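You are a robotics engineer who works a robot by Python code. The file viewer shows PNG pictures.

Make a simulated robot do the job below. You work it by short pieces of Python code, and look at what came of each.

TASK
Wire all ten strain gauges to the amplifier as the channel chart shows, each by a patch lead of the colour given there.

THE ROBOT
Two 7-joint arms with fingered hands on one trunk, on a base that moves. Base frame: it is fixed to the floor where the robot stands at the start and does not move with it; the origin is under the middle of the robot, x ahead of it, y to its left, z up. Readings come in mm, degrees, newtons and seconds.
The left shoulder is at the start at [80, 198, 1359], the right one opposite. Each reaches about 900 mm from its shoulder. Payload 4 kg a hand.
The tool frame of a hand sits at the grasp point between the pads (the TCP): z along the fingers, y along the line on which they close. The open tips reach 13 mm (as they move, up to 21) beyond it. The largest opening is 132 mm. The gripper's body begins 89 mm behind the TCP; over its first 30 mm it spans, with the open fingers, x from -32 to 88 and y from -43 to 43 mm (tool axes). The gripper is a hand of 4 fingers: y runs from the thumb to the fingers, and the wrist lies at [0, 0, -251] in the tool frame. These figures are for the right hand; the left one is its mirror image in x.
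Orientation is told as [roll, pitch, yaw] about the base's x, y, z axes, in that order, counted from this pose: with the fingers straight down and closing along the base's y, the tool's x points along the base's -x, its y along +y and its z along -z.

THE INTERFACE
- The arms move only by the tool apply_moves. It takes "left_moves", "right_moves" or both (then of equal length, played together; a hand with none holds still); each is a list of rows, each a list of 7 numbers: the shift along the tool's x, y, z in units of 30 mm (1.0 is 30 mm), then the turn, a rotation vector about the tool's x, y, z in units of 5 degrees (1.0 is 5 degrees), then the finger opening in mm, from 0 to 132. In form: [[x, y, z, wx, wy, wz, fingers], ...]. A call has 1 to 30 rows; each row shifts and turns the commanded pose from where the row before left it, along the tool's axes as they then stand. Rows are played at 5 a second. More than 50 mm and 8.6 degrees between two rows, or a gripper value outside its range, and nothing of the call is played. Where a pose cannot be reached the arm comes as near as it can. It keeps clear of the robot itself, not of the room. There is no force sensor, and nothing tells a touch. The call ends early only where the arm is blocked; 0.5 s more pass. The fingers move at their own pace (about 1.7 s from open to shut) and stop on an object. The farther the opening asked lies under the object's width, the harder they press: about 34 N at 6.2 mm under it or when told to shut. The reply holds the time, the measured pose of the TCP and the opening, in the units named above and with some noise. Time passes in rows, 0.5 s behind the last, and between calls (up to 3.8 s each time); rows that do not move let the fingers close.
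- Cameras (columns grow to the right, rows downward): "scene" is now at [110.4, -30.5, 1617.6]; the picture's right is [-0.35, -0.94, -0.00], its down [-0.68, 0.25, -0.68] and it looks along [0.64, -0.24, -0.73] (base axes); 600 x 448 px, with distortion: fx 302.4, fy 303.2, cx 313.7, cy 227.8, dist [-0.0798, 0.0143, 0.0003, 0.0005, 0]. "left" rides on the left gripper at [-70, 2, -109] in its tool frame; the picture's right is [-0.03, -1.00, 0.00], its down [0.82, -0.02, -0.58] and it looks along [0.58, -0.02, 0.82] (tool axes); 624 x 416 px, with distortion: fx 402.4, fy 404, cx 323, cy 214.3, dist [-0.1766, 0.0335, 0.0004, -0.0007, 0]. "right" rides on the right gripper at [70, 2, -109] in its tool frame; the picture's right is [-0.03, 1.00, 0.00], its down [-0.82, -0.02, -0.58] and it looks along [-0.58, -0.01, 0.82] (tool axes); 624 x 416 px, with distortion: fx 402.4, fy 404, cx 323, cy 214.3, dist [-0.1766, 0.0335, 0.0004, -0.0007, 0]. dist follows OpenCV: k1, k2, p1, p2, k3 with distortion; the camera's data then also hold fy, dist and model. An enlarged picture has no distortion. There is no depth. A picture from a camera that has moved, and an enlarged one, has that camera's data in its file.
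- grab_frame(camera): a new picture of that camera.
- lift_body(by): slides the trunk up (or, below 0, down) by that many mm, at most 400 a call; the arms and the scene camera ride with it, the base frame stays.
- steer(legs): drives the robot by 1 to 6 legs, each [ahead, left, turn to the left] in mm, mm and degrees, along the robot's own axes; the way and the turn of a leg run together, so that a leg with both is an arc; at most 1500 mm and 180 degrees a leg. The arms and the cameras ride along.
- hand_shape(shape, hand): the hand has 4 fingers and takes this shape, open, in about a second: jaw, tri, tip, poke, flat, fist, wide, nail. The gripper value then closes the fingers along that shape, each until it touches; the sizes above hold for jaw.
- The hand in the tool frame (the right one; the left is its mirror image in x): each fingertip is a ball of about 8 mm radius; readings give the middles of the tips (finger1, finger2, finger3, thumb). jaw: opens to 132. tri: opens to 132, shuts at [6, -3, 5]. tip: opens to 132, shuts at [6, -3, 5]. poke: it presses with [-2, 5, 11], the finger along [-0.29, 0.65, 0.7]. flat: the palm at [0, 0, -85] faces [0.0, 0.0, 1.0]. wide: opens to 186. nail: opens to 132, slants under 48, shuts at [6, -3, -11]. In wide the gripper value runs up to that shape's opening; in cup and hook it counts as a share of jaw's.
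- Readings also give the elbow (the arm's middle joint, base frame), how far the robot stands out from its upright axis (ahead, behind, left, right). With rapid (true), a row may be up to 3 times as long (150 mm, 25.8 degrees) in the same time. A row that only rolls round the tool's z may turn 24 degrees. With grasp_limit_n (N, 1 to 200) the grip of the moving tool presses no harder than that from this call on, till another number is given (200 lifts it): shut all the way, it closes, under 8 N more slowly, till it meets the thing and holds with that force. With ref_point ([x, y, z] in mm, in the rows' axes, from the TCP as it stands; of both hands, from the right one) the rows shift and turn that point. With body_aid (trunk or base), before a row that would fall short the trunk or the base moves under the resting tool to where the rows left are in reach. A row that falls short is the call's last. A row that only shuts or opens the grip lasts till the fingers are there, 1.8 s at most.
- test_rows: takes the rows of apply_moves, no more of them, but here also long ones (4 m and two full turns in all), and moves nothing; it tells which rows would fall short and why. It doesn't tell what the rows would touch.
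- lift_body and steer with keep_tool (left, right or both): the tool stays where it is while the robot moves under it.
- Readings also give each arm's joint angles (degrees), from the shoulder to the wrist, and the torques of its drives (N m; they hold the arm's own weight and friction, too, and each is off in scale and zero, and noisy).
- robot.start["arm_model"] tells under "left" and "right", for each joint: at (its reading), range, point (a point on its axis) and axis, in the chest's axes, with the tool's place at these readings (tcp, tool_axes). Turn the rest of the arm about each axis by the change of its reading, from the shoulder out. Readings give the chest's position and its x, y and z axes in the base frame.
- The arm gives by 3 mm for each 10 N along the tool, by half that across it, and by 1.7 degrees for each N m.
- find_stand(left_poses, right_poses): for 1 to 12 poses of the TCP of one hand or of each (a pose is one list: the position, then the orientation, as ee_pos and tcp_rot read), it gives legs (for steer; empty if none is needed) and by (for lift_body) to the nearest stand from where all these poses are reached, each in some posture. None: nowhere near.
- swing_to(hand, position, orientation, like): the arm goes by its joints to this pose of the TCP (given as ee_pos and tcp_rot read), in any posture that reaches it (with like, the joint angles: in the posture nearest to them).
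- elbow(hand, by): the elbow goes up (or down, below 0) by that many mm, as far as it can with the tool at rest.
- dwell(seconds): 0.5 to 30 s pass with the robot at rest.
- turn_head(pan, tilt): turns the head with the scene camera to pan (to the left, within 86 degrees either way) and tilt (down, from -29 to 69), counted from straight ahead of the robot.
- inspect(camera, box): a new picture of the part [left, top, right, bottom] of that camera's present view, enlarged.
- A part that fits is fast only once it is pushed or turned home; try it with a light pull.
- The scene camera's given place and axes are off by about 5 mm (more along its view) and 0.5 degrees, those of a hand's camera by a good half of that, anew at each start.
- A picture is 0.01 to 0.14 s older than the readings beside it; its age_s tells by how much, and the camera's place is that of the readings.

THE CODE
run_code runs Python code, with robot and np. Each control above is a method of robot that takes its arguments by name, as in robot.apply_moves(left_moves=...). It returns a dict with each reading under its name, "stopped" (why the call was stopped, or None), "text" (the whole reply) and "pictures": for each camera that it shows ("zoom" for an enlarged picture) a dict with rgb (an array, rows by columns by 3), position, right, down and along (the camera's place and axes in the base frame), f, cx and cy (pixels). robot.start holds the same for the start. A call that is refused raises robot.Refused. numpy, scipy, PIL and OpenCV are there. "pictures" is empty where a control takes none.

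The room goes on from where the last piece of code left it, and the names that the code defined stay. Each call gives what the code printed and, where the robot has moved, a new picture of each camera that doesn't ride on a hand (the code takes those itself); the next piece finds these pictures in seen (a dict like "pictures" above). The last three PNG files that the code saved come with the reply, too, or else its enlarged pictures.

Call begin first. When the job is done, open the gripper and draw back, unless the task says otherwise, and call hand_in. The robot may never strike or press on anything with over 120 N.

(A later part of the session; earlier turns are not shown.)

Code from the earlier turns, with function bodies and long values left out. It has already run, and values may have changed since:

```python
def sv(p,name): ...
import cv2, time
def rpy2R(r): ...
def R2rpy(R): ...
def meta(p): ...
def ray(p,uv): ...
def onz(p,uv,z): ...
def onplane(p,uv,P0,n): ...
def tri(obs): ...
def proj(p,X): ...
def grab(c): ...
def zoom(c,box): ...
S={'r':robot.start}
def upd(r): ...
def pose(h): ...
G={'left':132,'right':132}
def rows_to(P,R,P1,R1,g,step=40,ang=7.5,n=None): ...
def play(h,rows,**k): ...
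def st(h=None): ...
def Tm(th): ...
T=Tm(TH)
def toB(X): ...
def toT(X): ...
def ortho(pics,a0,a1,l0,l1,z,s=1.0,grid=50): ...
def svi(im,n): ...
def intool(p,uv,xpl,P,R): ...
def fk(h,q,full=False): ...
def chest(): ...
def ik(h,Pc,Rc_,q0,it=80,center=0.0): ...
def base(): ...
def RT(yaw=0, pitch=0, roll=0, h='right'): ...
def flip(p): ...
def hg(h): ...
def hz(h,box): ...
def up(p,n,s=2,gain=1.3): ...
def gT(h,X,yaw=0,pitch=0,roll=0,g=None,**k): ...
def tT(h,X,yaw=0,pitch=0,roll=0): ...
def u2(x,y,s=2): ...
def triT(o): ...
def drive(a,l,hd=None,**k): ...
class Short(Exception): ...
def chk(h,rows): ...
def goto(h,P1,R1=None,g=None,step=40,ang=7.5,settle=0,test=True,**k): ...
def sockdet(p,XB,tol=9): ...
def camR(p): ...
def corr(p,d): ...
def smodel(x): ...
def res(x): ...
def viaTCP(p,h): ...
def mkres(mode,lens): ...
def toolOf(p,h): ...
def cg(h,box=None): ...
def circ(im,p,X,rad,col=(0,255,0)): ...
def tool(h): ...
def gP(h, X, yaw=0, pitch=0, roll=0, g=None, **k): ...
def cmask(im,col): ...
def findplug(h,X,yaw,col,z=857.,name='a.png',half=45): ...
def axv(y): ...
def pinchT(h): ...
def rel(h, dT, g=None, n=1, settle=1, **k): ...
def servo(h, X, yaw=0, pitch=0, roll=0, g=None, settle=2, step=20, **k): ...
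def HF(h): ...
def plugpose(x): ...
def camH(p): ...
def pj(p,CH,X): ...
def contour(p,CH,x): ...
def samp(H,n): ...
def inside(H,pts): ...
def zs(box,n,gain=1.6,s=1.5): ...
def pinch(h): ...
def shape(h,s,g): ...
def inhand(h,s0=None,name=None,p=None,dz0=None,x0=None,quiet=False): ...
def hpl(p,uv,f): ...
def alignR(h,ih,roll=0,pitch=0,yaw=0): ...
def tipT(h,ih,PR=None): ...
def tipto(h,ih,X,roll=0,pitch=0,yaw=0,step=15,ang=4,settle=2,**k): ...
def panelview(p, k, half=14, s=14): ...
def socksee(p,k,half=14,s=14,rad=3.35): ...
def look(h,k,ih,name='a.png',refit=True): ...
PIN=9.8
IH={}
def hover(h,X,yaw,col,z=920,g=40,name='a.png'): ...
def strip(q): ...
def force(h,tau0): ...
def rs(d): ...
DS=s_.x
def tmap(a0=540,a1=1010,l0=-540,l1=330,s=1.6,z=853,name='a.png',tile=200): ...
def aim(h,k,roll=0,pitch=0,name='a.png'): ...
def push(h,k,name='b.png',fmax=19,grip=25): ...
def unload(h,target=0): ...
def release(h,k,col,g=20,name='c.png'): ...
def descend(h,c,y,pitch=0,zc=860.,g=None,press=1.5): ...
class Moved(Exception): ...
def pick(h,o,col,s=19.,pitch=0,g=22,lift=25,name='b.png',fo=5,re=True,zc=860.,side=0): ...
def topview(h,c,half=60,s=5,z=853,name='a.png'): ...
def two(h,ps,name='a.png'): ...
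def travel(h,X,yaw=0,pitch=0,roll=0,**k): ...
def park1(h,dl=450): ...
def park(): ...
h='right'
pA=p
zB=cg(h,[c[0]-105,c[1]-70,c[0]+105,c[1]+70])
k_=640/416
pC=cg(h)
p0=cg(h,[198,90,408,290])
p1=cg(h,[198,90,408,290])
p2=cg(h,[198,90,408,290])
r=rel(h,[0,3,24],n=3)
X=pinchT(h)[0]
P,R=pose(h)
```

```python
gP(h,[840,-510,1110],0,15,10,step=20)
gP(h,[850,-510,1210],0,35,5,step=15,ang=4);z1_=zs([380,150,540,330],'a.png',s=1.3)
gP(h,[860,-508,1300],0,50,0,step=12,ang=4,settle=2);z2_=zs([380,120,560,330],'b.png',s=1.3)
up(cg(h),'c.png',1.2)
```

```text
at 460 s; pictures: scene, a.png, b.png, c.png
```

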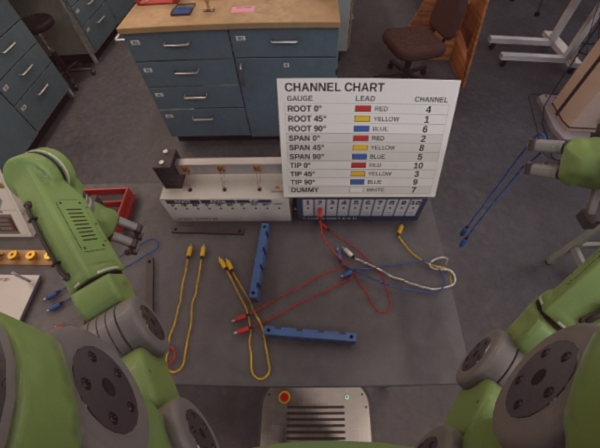

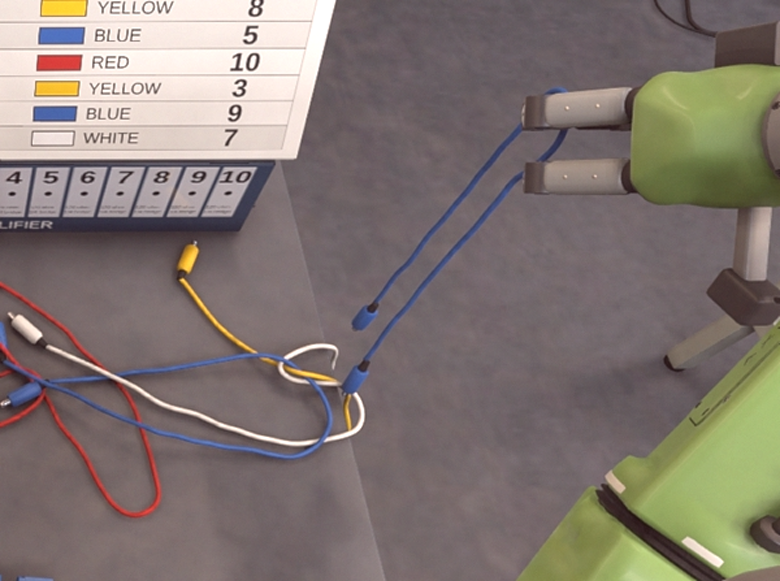

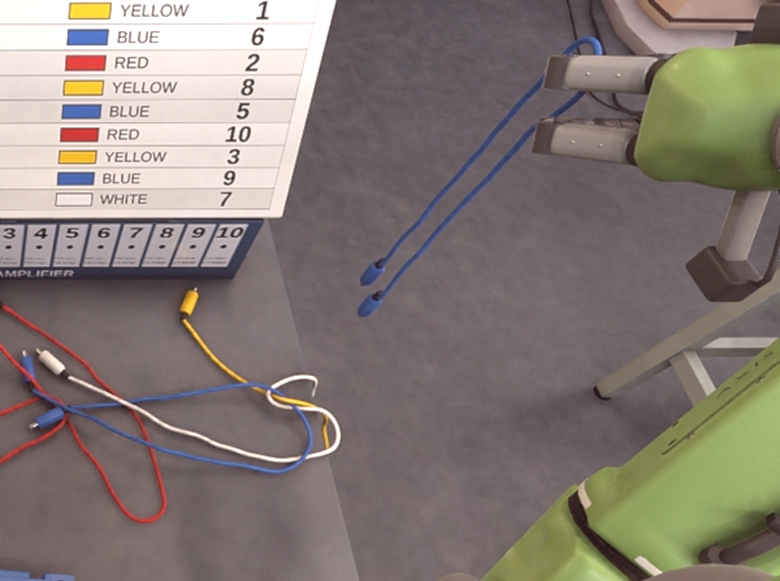

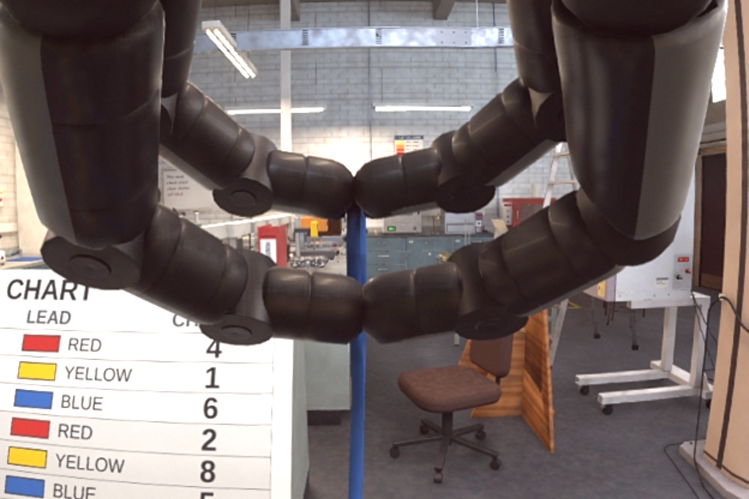

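```python
p=corr(grab('scene'),DS);X=pinchT(h)[0]
for uv in [(463,238),(461,246)]:print(toT(onplane(p,uv,toB([0,X[1],0]),toB([0,1,0]))))
drive(215,-125)
print(pinchT(h)[0]);st()
def ptest(h,way):
    P,R=pose(h);rows=[]
    for X1,y,p_,ro in way:
        R1=RT(y,p_,ro,h);P1=toB(X1)-R1@pinch(h);rows+=rows_to(P,R,P1,R1,G[h],step=100,ang=20);P,R=P1,R1
    print(len(rows),robot.test_rows(**{h+'_moves':rows})['text'].split('\n')[0])
way=[([690,-430,1260],-30,45,0),([680,-410,1190],-50,35,0),([645,-320,1090],-65,20,0),([610,-220,980],-68,5,0),([575,-110,875],-70,0,0)]
ptest(h,way)
```

```text
[ 872.27 -506.15  961.68]
[ 859.64 -506.15  941.24]
base T [ 212.85 -123.09] -0.3500000000000014
[ 684.84 -511.75 1300.69]
left [711.1, 74.1, 1036.1] [-0.3, 0.4, 159.1] g 40.4 q [36.9, -14.8, 81.5, 44.9, 122.4, 144.8, -4.1] elb [426.6, -3.0, 1209.9]
right [450.4, -723.4, 1279.1] [-0.1, -50.5, -20.6] g 0.0 q [44.4, -31.5, 90.1, 88.2, 81.3, -130.3, -66.4] elb [189.8, -475.0, 1203.7]
t 465.7 base [154.1, -191.6, -21.5] chest [155.9, -194.0, 1403.6]
10 every row is in reach
at 466 s; pictures: scene
```

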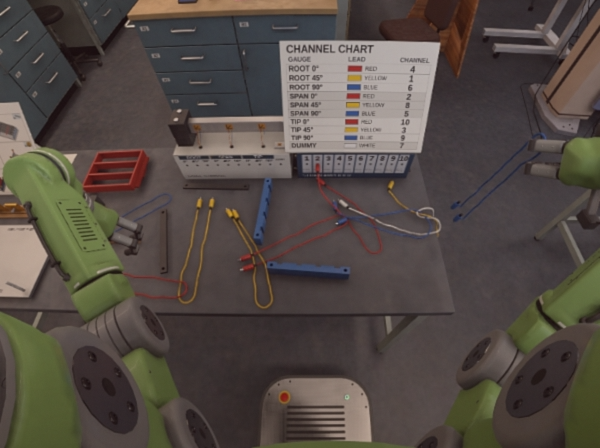

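```python
A0=np.array([695,-415.]);dv=np.array([-120,325.]);dv/=np.linalg.norm(dv)
way=[([*A0,1262],10,45,0)]
for th,pt in ((6,38),(20,32),(35,24),(50,14),(65,5),(78,0)):
    Rr=368-th*.22;way.append(([*(A0+dv*Rr*np.sin(np.radians(th))),858+Rr*np.cos(np.radians(th))],18,pt,0))
for w in way:print(np.array(w[0]),w[1:])
ptest(h,way)
for w in way[:5]:gP(h,*w,step=25,ang=5)
zs([270,190,500,340],'a.png',s=1.5)
```

```text
[ 695. -415. 1262.] (10, 45, 0)
[ 681.72 -379.04 1222.67] (18, 38, 0)
[ 651.93 -298.34 1199.67] (18, 32, 0)
[ 623.42 -221.13 1153.14] (18, 24, 0)
[ 600.27 -158.45 1087.48] (18, 14, 0)
[ 583.97 -114.28 1007.48] (18, 5, 0)
[576.13 -93.07 930.94] (18, 0, 0)
8 every row is in reach
STOPPED: stopped in row 1 (right hand): the arm was blocked (arm near the robot's body); the commanded pose is now the measured one
STOPPED: stopped in row 1 (right hand): the arm was blocked (arm near the robot's body); the commanded pose is now the measured one
STOPPED: stopped in row 1 (right hand): the arm was blocked (arm near the robot's body); the commanded pose is now the measured one
at 475 s; pictures: scene, a.png
```

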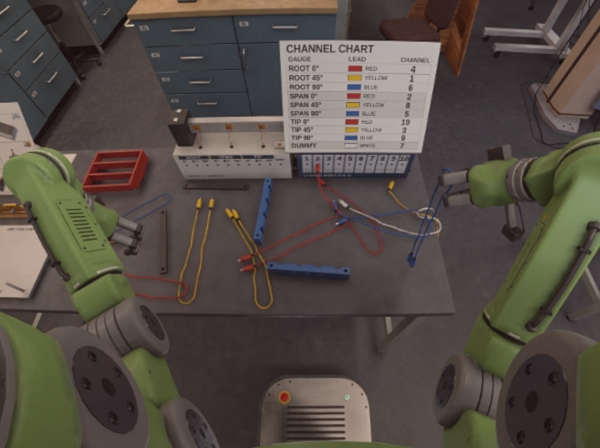

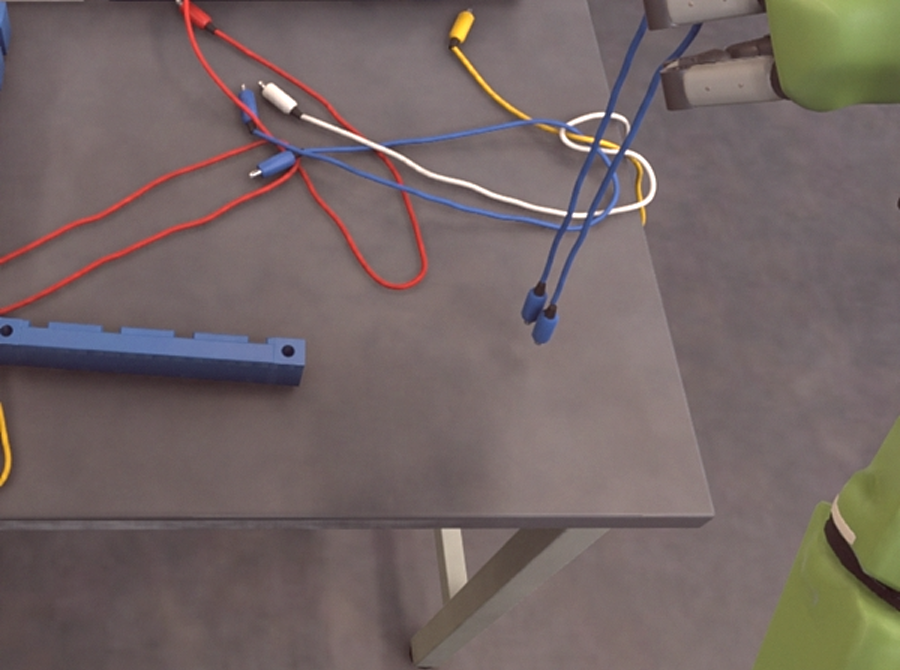

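```python
class Stop(Exception):pass
def upd(r):
    if 'left_ee_pos' in r: S['r']=r
    if r.get('stopped'): print('STOPPED:',r['stopped']);raise Stop(r['stopped'])
    return r
st('right');print(pinchT(h)[0])
drive(90,-125,keep_tool='right');print(pinchT(h)[0]);st('right')
ptest(h,way[2:])
for w in way[2:5]:gP(h,*w,step=25,ang=5)
up(grab('scene'),'a.png',1.5)
```

```text
right [493.7, -600.9, 1204.4] [0.5, -37.9, -3.4] g 0.0 q [24.9, -43.7, 90.6, 92.6, 79.3, -138.2, -64.8] elb [178.4, -431.6, 1195.8]
t 474.6 base [154.2, -191.6, -21.5] chest [158.9, -193.5, 1403.1]
[ 684.14 -379.24 1223.58]
base T [  93.95 -129.21] -0.05000000000000071
[ 682.6  -379.91 1224.44]
right [493.7, -599.0, 1203.9] [0.5, -37.9, -3.6] g 0.0 q [16.9, -13.2, 81.2, 67.6, 67.2, -128.1, -67.9] elb [148.7, -448.0, 1211.4]
t 481.6 base [41.0, -154.4, -21.2] chest [44.0, -152.3, 1403.1]
5 every row is in reach
at 486 s; pictures: scene, a.png
```

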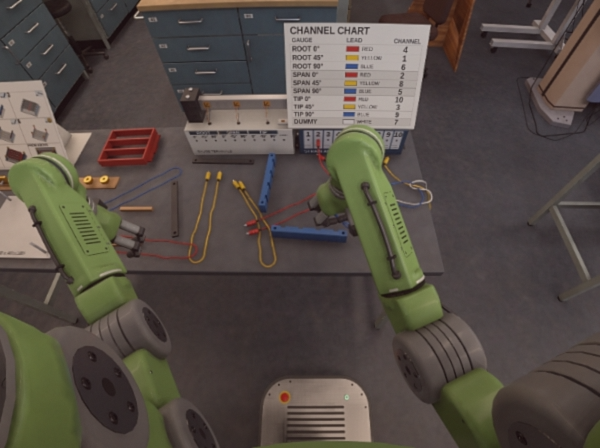

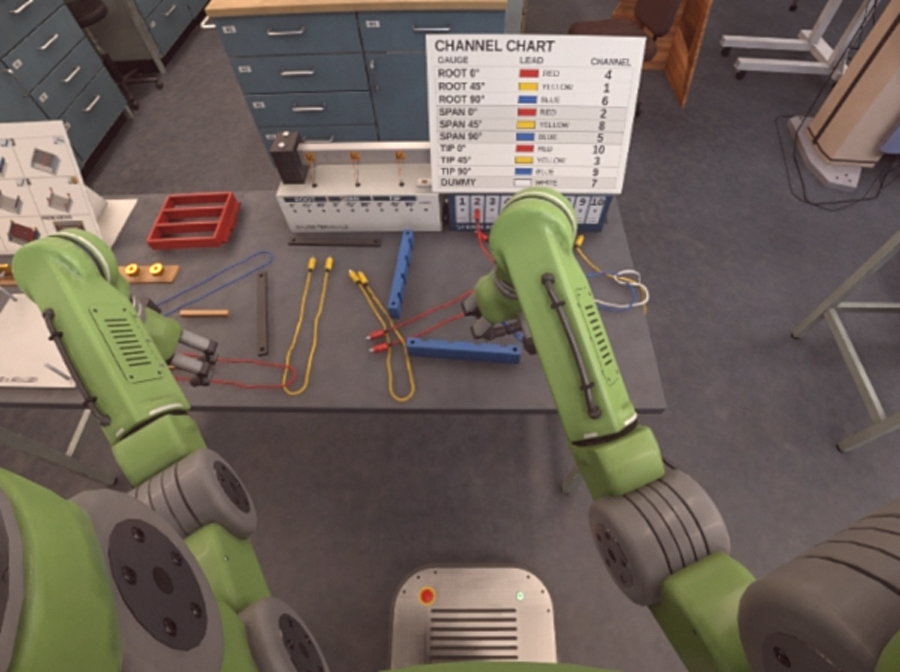

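```python
gP('left',[570,200,1000],-85,20,g=100)
for w in way[5:]:gP(h,*w,step=20,ang=5)
gP(h,[580,-88,872],18,0,step=15,settle=1)
up(cg('left'),'a.png');up(cg(h),'b.png',1)
```

```text
at 493 s; pictures: scene, a.png, b.png
```

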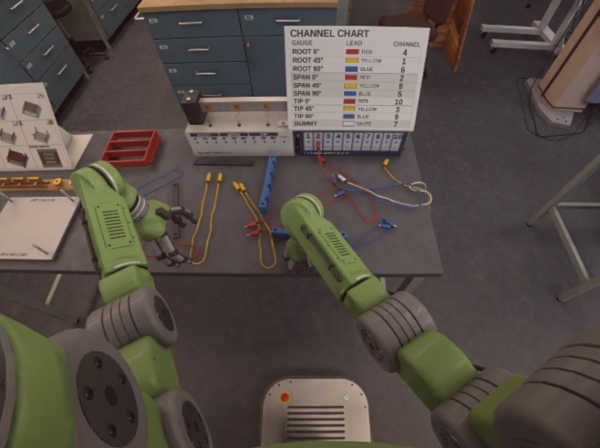

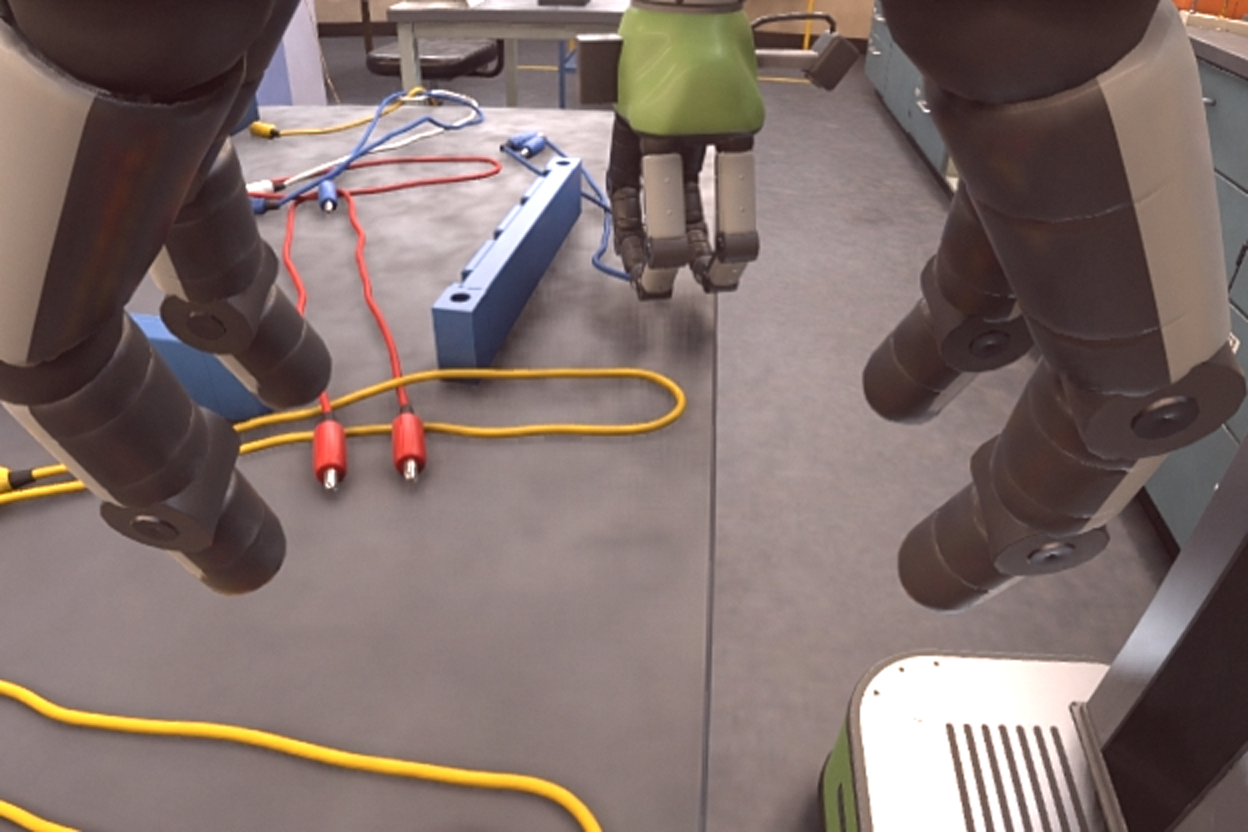

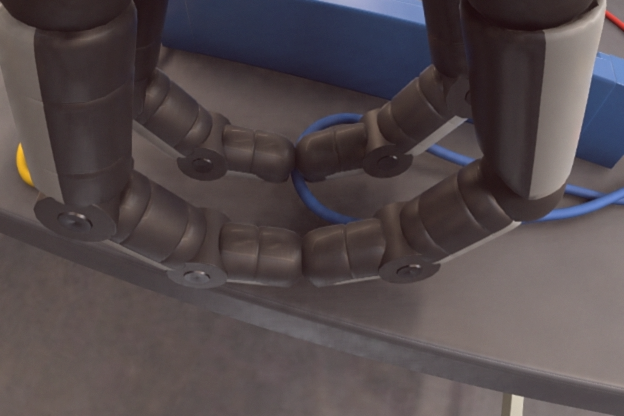

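```python
gP(h,[582,-88,864],18,0,step=15)
rel(h,[0,0,0],g=18,settle=2);rel(h,[0,0,130],n=5,g=30)
gP('left',[560,330,1010],0,0,g=40)
gP(h,[560,-560,1010],0,0,g=40)
drive(385,-125)
M=tmap(a0=520)
```

```text
base T [ 387.18 -120.84] 0.14999999999999858
at 507 s; pictures: scene, a.png
```

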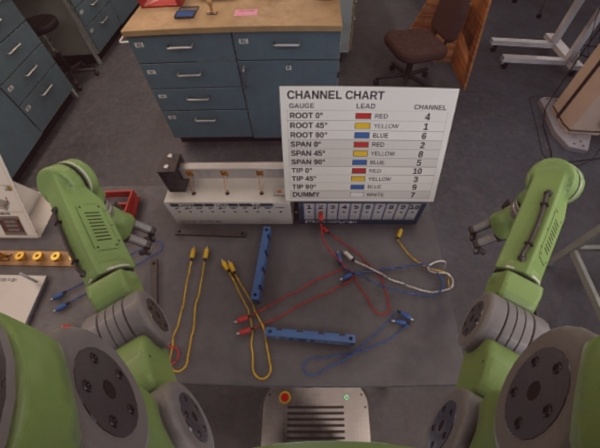

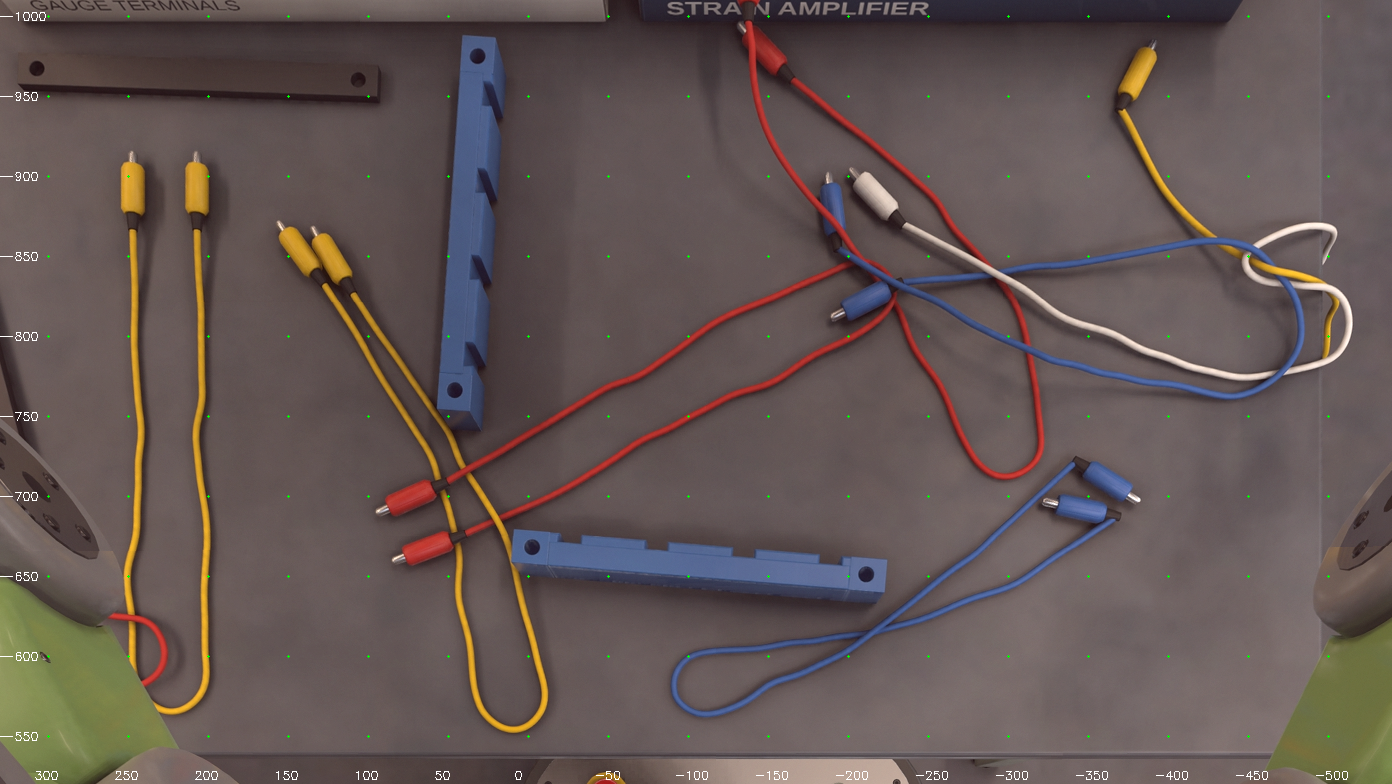

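```python
travel('right',[880,-330,980],0,0,g=20)
travel('left',[860,50,1010],-90,35,g=120,settle=3)
p=cg('left');P,R=tool('right');O=toT(P+R@pinch('right'));print(O)
s=2.5;ff,zz=np.meshgrid(np.arange(-130,100,1/s),np.arange(330,-30,-1/s))
X=np.stack([O[0]+ff,np.full(ff.shape,O[1]+15),O[2]+zz],-1).reshape(-1,3);uv=proj(p,toB(X)).reshape(*ff.shape,2).astype(np.float32)
im=np.clip(cv2.remap(p['rgb'],uv[...,0],uv[...,1],cv2.INTER_CUBIC)*1.5,0,255).astype(np.uint8)
for f in range(-120,100,20):
    cv2.putText(im,str(f),(int((f+130)*s)-12,im.shape[0]-5),0,.4,(255,255,0),1)
    for z in range(0,330,20):cv2.circle(im,(int((f+130)*s),int((330-z)*s)),1,(0,255,0),-1)
for z in range(0,330,20):cv2.putText(im,str(z),(2,int((330-z)*s)+4),0,.4,(255,255,0),1)
svi(im,'a.png');up(p,'b.png',1)
```

```text
[ 879.   -333.04  977.41]
at 514 s; pictures: scene, a.png, b.png
```

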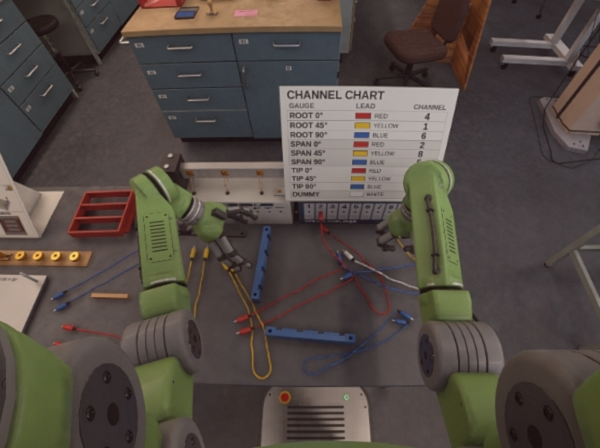

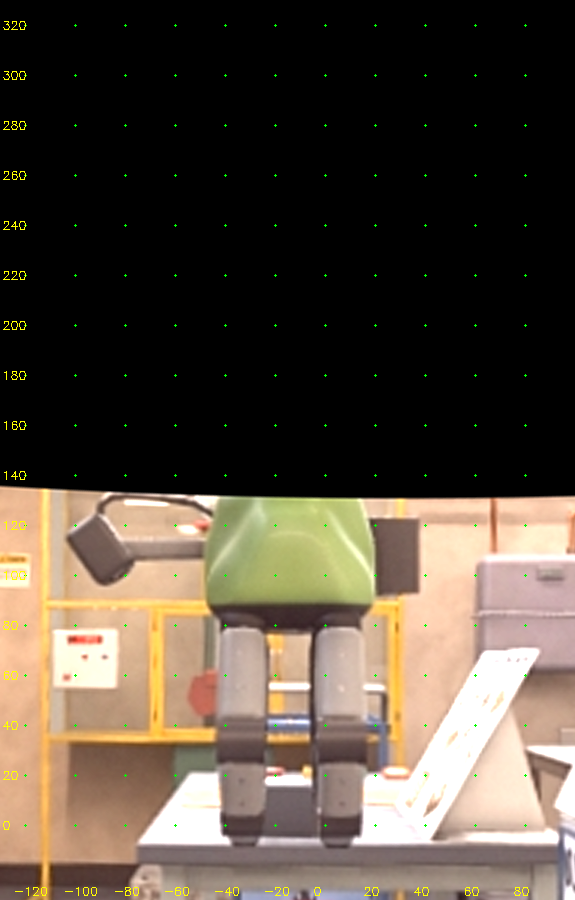

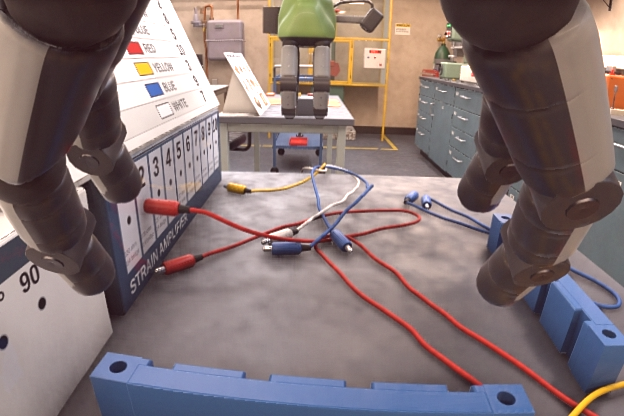

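```python
def cordfind(h,c,yaw,col,half=45,name='a.png',z=853):
    # centre line of a cord near c, running along yaw
    p=cg(h);s=5;im=ortho([p],c[0]-half,c[0]+half,c[1]-half,c[1]+half,z,s,0);m=cmask(im,col)
    yy,xx=np.nonzero(m);pts=np.stack([c[0]+half-yy/s,c[1]+half-xx/s],1);c=np.array(c,float);ax=axv(yaw)
    for w in (12,6,4):
        nr=np.array([-ax[1],ax[0]]);u=(pts-c)@ax;v=(pts-c)@nr;k=(u>-30)&(u<10)&(abs(v)<w)
        if k.sum()<50:print('no cord');break
        a,b=np.polyfit(u[k],v[k],1);c2=c+b*nr;ax=ax+a*nr;ax/=np.linalg.norm(ax);c0=c;c=c2
    y=np.degrees(np.arctan2(ax[1],ax[0]));print('cord',c,y)
    big=cv2.resize(np.clip(p['rgb']*1.3,0,255).astype(np.uint8),(int(624*im.shape[0]/416),im.shape[0]))
    for q in (c,c-36*ax):
        uv=proj(p,toB([*q,z]))[0]*im.shape[0]/416;cv2.circle(big,(int(uv[0]),int(uv[1])),6,(0,255,0),1)
    if name:svi(big,name)
    return c,y
def cordgrab(h,c,y,pitch=0,g=16,lift=16,zc=860):
    servo(h,[*c,885],y,pitch,g=g)
    descend(h,c,y,pitch,zc=zc,press=1.5)
    p0=cg(h,[198,90,408,290])
    r=rel(h,[0,0,0],g=0,settle=4,grasp_limit_n=2)
    r=rel(h,[0,0,lift],n=max(1,lift//8));two(h,[p0,cg(h,[198,90,408,290])],'b.png')
park1('left');h='right'
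gP(h,[912,-383,920],28,0,g=44,settle=2)
c,y=cordfind(h,[912,-384],28,'Y')
cordgrab(h,c,y)
```

```text
cord [ 911.39 -382.85] 29.52049401428371
down [ 911.53 -385.07  858.3 ] aim [ 911.39 -382.85] F [-0.34 -0.25  0.26]
at 524 s; pictures: scene, a.png, b.png
```

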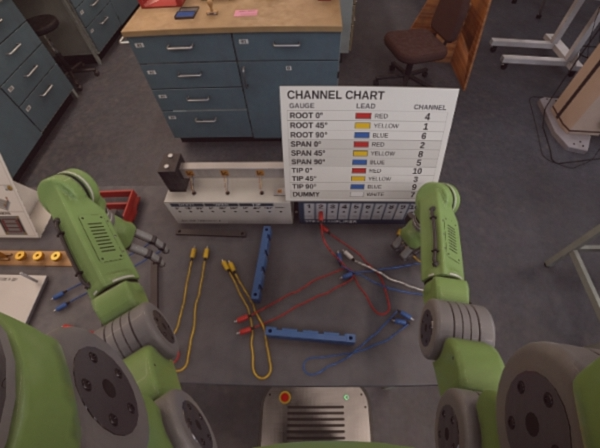

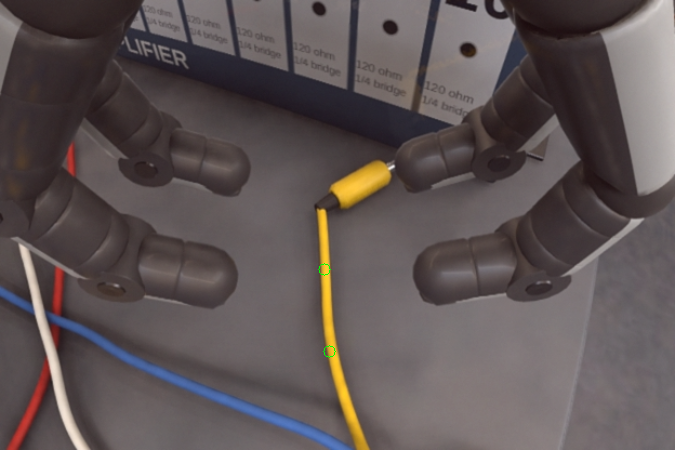

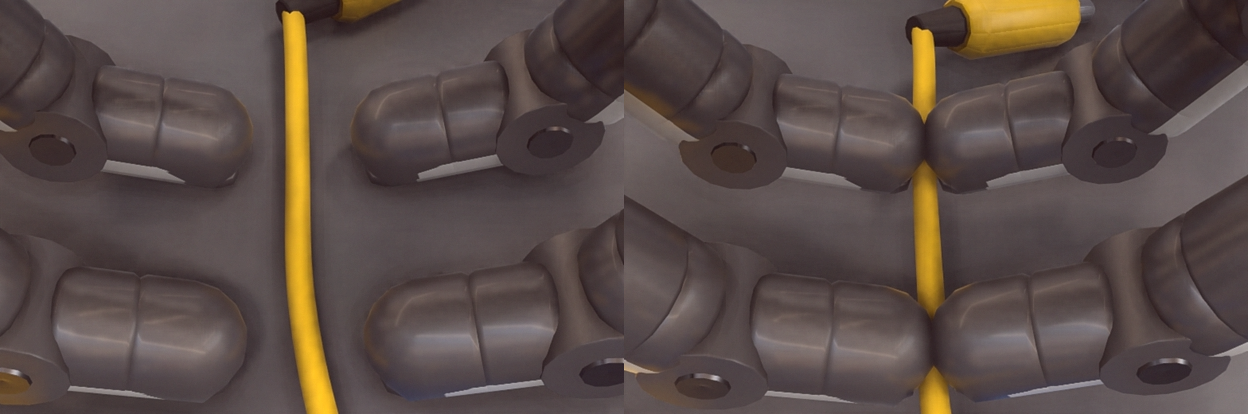

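```python
def layplug(h,tip,pyaw,hyaw,d,pitch=0,touch=906):
    # held by the cord d mm behind the plug's joint; stand the pin on `tip`, then lay the plug down along pyaw
    off=-d*axv(hyaw);tip=np.array(tip,float)
    gP(h,[*(tip+off),touch+14],hyaw,pitch,step=15,settle=3);p=[cg(h)]
    for th in (0,20,40,60,80):
        J=tip-52*np.sin(np.radians(th))*axv(pyaw)-(4*axv(pyaw) if th==0 else 0);z=864+(touch-864)*np.cos(np.radians(th))
        gP(h,[*(J+off),z],hyaw,pitch,step=12)
    gP(h,[*(tip-58*axv(pyaw)+off),862],hyaw,pitch,step=12,settle=1);p.append(cg(h));two(h,p,'a.png')
gP(h,[910,-380,920],32,0,step=15)
layplug(h,[945,-300],5,55,35)
rel(h,[0,0,0],g=18,settle=3);rel(h,[0,0,55],n=3,g=40,settle=2)
up(cg(h),'b.png',1.5)
```

```text
at 535 s; pictures: scene, a.png, b.png
```

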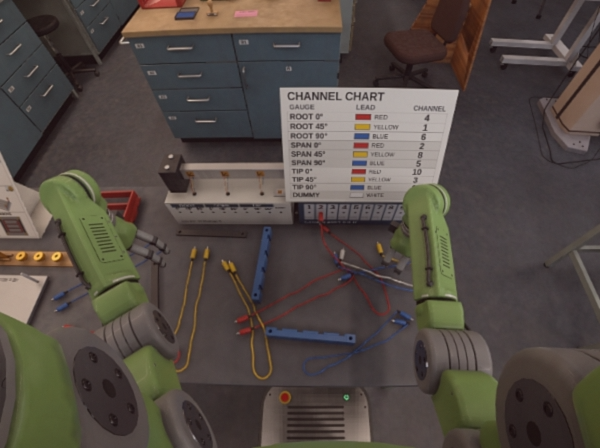

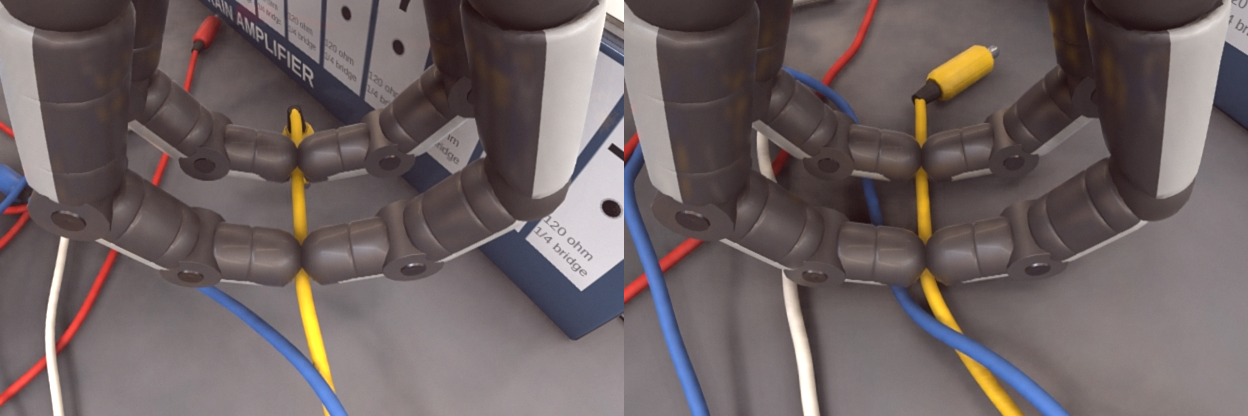

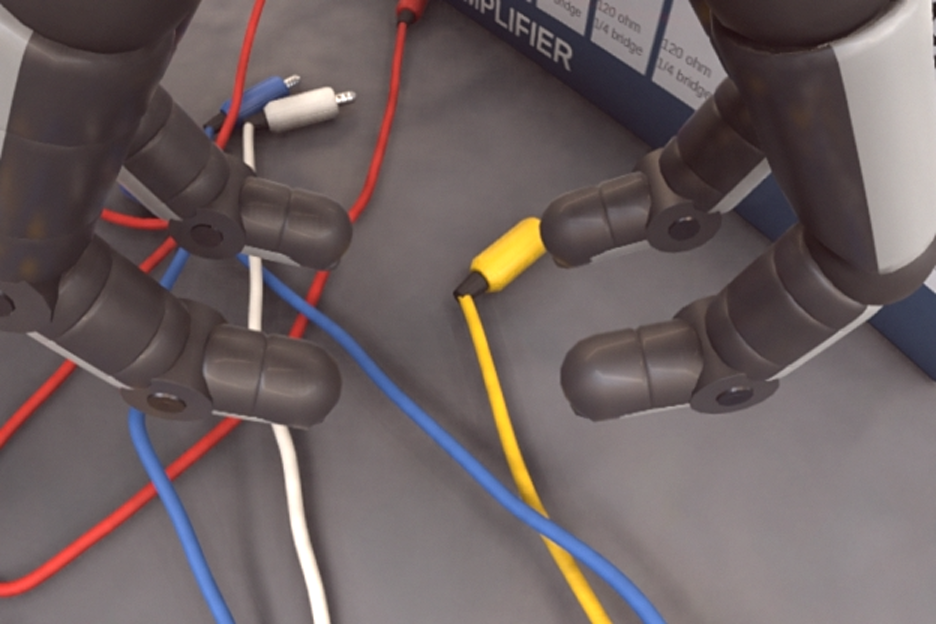

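```python
o=hover(h,[903,-312],7,'Y')
ih=pick(h,o,'Y',s=21)
```

```text
plug [ 910.7  -311.05] yaw 8.9 L 32.4 W 13.7
plug [ 910.11 -310.8 ] yaw 8.8 L 32.9 W 13.5
down [ 903.81 -310.32  859.83] aim [ 903.64 -311.8 ] F [ 0.17  0.48 -2.21]
right s 19.8 dy 1.4 dz -5.2 yaw -11.0 pitch 11.2 tip [29.77 -4.37  0.65] score 41
549.6 [  3.1 -11.5  13.  -11.2 -12.7 -11.2  -9.3 -11. ]
at 550 s; pictures: scene, a.png, low.png, b.png
```

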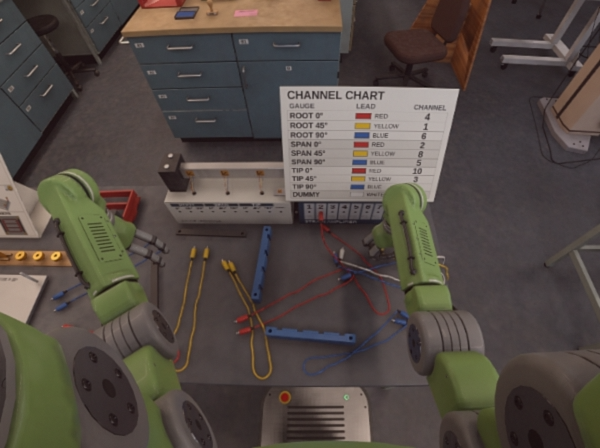

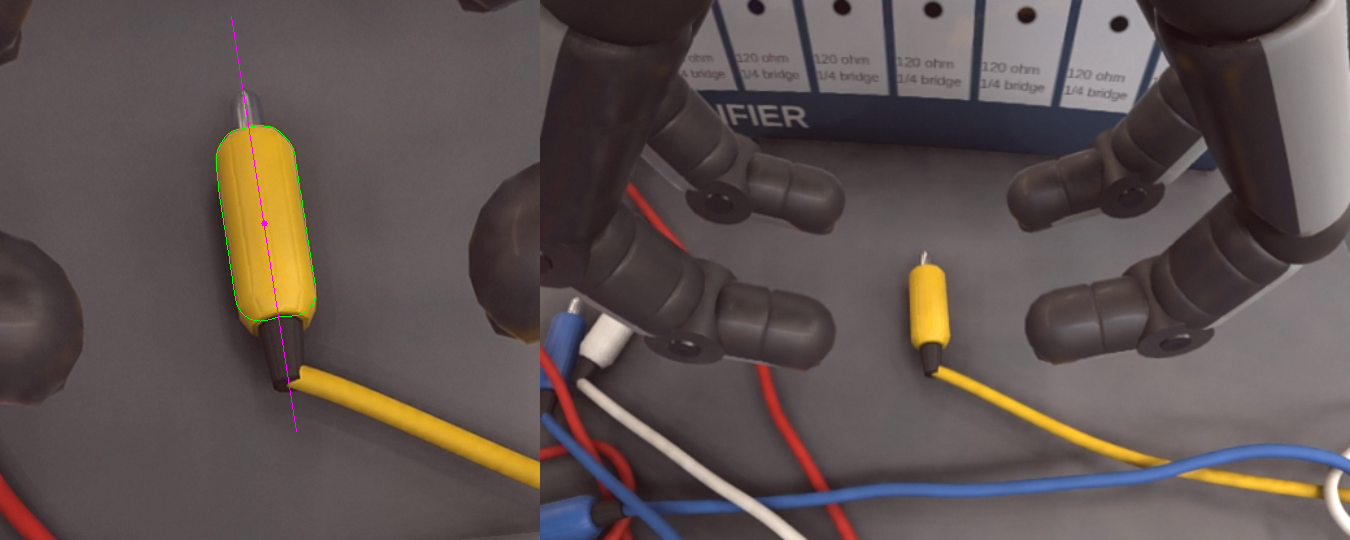

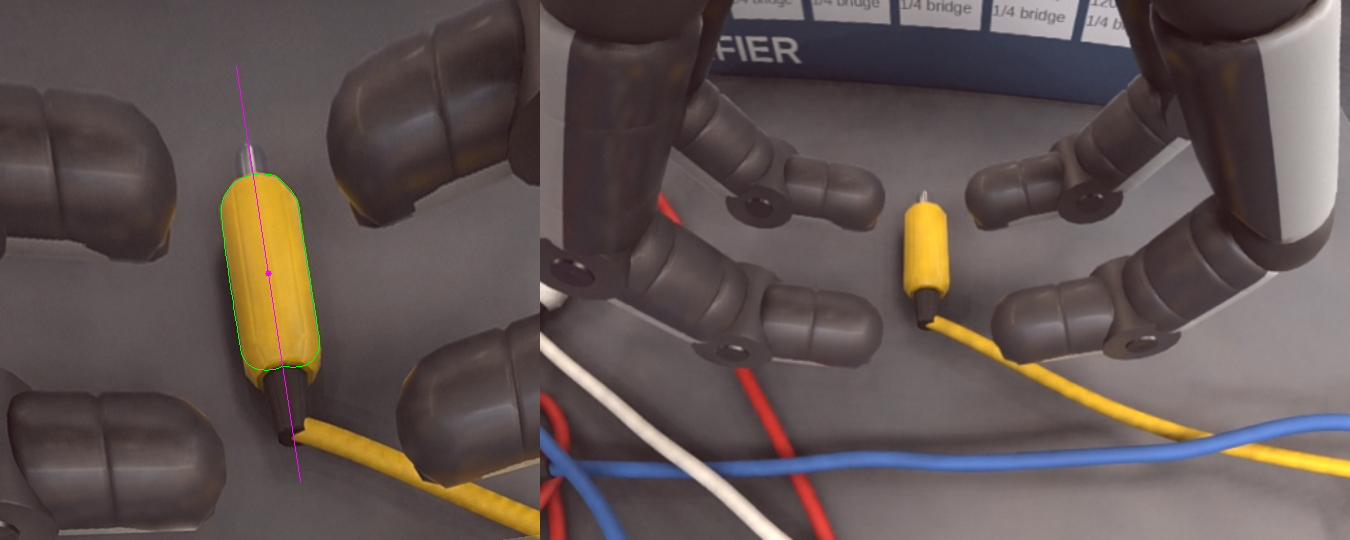

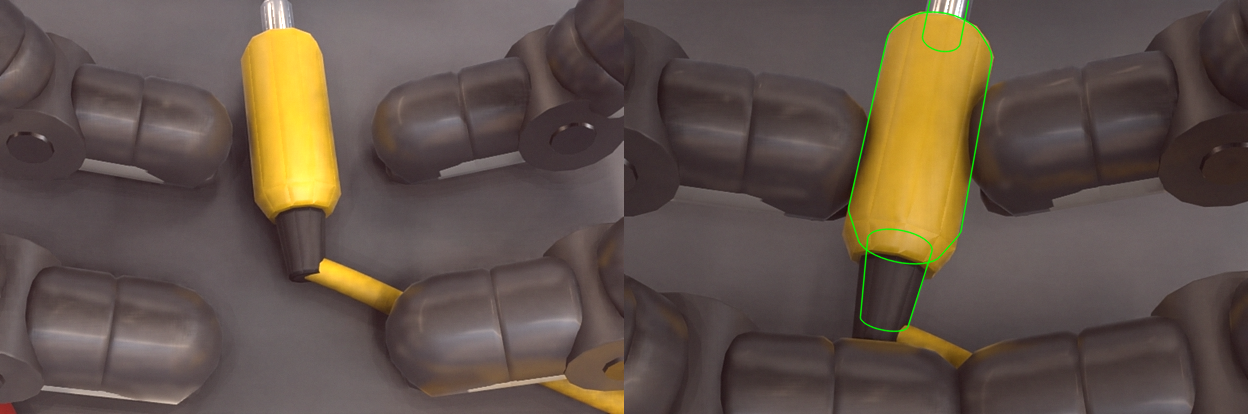

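```python
IB=[222,88,384,250]
_inh=inhand
def inhand(h,s0=None,name=None,p=None,**k):
    if p is None:p=cg(h,IB)
    return _inh(h,s0,name,p,**k)
def reseat(h,s=None,g=17,gc=6,dl=0,lift=25,pitch=None,name='b.png'):
    X,R=pinchT(h);M=T.T@R@HF(h);y=np.degrees(np.arctan2(M[1,0],M[0,0]))
    servo(h,[X[0],X[1],859],y,0 if pitch is None else pitch,step=8,settle=1)
    rel(h,[0,0,0],g=g,settle=2)
    if s is not None or dl:
        d=(0 if s is None else IH[h]['x'][0]-s)*axv(y)+dl*axv(y+90);rel(h,[*d,0],settle=1)
    pd=cg(h,[198,90,408,290])
    rel(h,[0,0,0],g=gc,settle=4,grasp_limit_n=5)
    r=rel(h,[0,0,lift],n=max(1,int(lift/8)),settle=1)
    j1=inhand(h,IH[h]['x'][0] if s is None else s,dz0=-6);print(r['t'],np.array(r[h+'_fingertips'])[:,1:].ravel())
    IH[h]=j1|{'s0':j1['x'][0],'dz0':-6}
    svi(np.hstack([np.clip(pd['rgb']*1.5,0,255).astype(np.uint8),j1['v']]),name)
reseat(h)
```

```text
right s 18.7 dy 0.6 dz -5.6 yaw 2.3 pitch 1.8 tip [28.59  1.76 -4.7 ] score 64
556.6 [ 11.1  -9.9  12.9  -9.8 -11.8 -10.2 -10.7 -11.6]
at 557 s; pictures: scene, b.png
```

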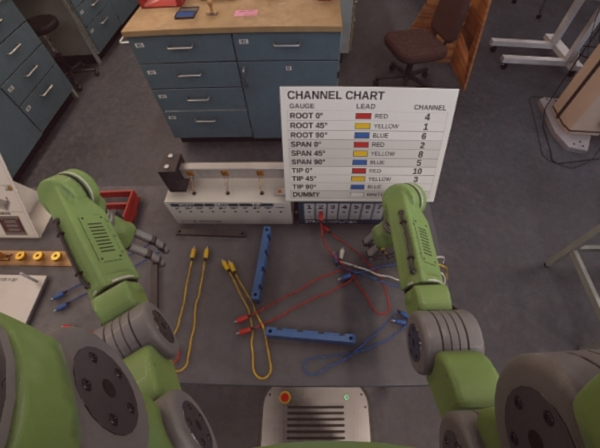

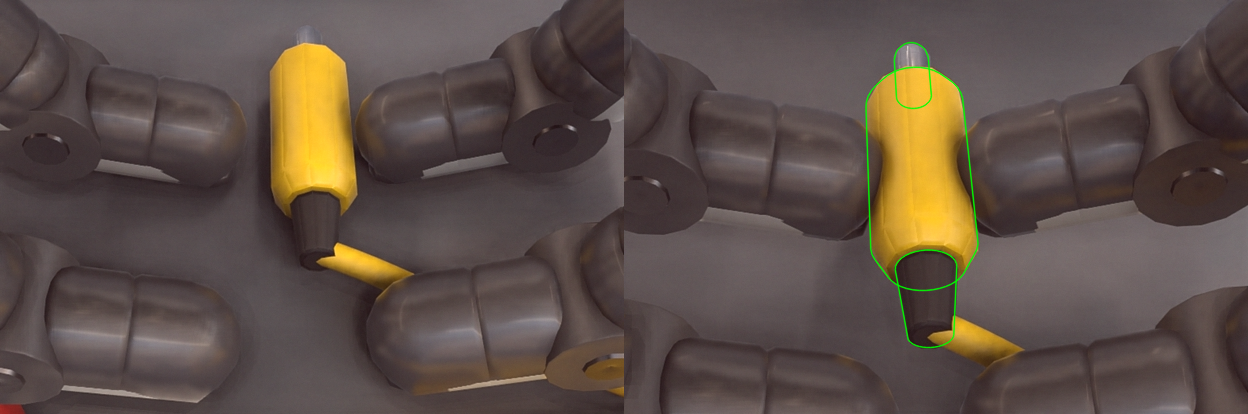

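```python
rel(h,[0,0,30],n=3,g=0,settle=0)
gP(h,[915,-240,945],0,0,6,step=12)
gP(h,[935,-170,945],0,0,10,step=12,settle=1)
e=aim(h,'A3',roll=10,pitch=-2)
up(cg(h),'b.png',1.2)
```

```text
right s 18.2 dy -0.1 dz -5.5 yaw 4.3 pitch 4.4 tip [28.27  2.05 -3.31] score 63
right s 18.2 dy -0.1 dz -5.5 yaw 4.2 pitch 4.3 tip [28.32  1.96 -3.42] score 58
A3 seen-nom [ 1.55 -1.31] q 0.97 r 3.32 socket-tip [14.15  1.47 -0.98] axis yaw/pitch [ 0.06 -1.88]
right s 18.1 dy -0.1 dz -5.3 yaw 4.6 pitch 4.1 tip [28.07  2.17 -3.33] score 60
A3 seen-nom [ 1.45 -1.32] q 0.99 r 3.32 socket-tip [ 3.63 -0.31  0.39] axis yaw/pitch [ 0.5  -2.14]
at 567 s; pictures: scene, a.png, b.png
```

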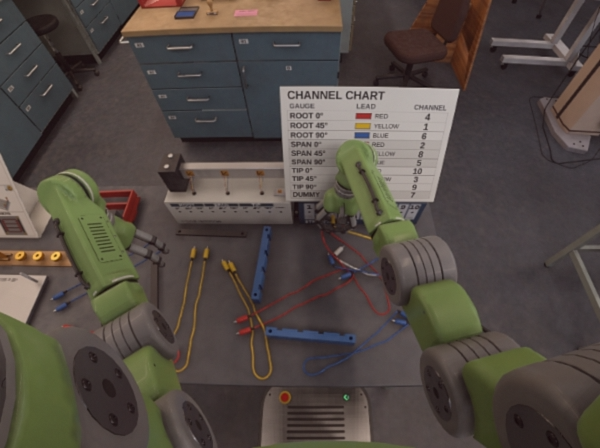

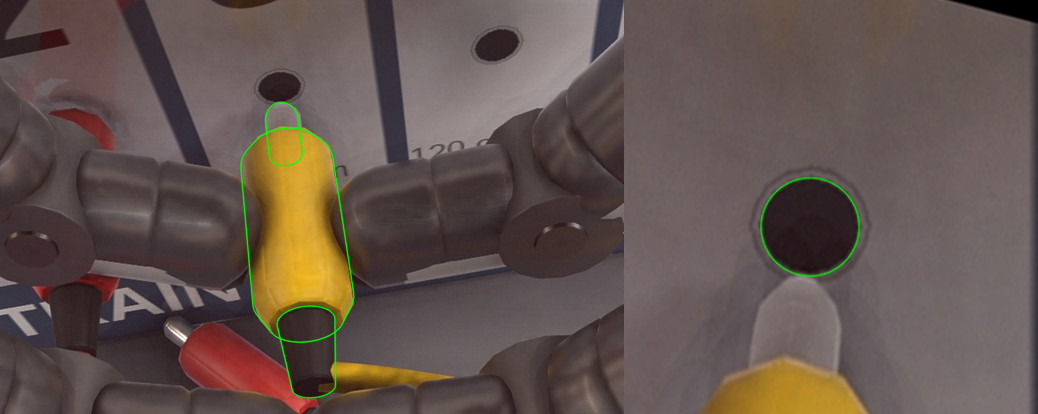

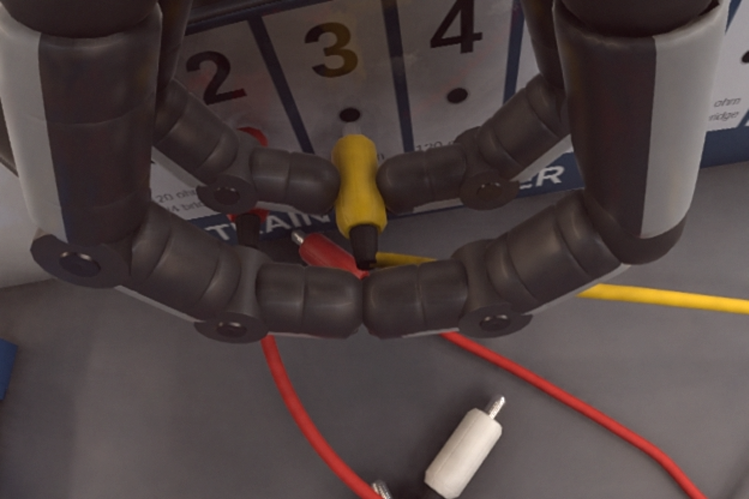

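```python
def chartgap(h,ih,R):
    # clearance of the palm block to the chart once the plug is home
    M=T.T@R@HF(h);O=np.array([996.5+PIN,0,920.])-M@ih['tip']
    return min(998.7+.455*(q[2]-971)-q[0] for q in [O+M@np.array([33,y,92]) for y in(-15,15)])
for pt in(-2,0,2,3,4):print(pt,chartgap(h,IH[h],alignR(h,IH[h],10,pt)))
e=aim(h,'A3',roll=10,pitch=3)
ok=push(h,'A3');print(ok)
```

```text
-2 -3.6344054452366663
0 -0.08803428547048497
2 3.2479483401194784
3 4.869435193431059
4 6.479373405751517
right s 18.1 dy -0.1 dz -5.2 yaw 4.5 pitch 4.1 tip [28.08  2.15 -3.22] score 61
right s 18.0 dy 0.0 dz -5.1 yaw 3.8 pitch 3.9 tip [27.98  1.88 -3.18] score 59
A3 seen-nom [ 0.63 -0.29] q 0.97 r 3.31 socket-tip [13.53  2.47 -0.46] axis yaw/pitch [-0.88  2.48]
right s 18.1 dy -0.1 dz -5.4 yaw 4.6 pitch 4.2 tip [28.14  2.18 -3.35] score 60
A3 seen-nom [-0.7 -0.8] q 0.97 r 3.33 socket-tip [ 5.47 -1.04 -1.18] axis yaw/pitch [-0.07  2.87]
  depth [-3.55 -0.24 -0.81] F [ 0.18 -0.03  0.12] slip -0.0 pitch 3.3
  depth [ 0.06 -0.63 -1.2 ] F [ 0.16 -0.29  0.3 ] slip -0.1 pitch 3.4
  depth [ 2.53  1.21 -1.77] F [ 2.56 -0.76 -0.96] slip -0.5 pitch 2.2
  depth [ 4.2   1.51 -1.94] F [ 4.95 -2.12 -0.72] slip 0.3 pitch 1.4
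  depth [ 6.63 -0.05 -1.18] F [ 8.04 -1.28 -2.07] slip -0.2 pitch 2.2
  depth [ 7.04  0.97 -2.07] F [12.6  -1.19 -3.32] slip 0.2 pitch 2.1
  depth [10.21  2.21 -1.57] F [11.48 -0.59 -2.72] slip 0.2 pitch 2.3
  depth [11.43  0.29 -2.08] F [12.88 -0.78 -2.96] slip 0.4 pitch 2.3
  depth [11.78  0.27 -2.36] F [16.07 -0.71 -5.05] slip 0.2 pitch 2.7
  depth [11.8   0.4  -2.53] F [22.44 -0.37 -5.74] slip 0.6 pitch 2.5
True
at 580 s; pictures: scene, a.png, b.png
```

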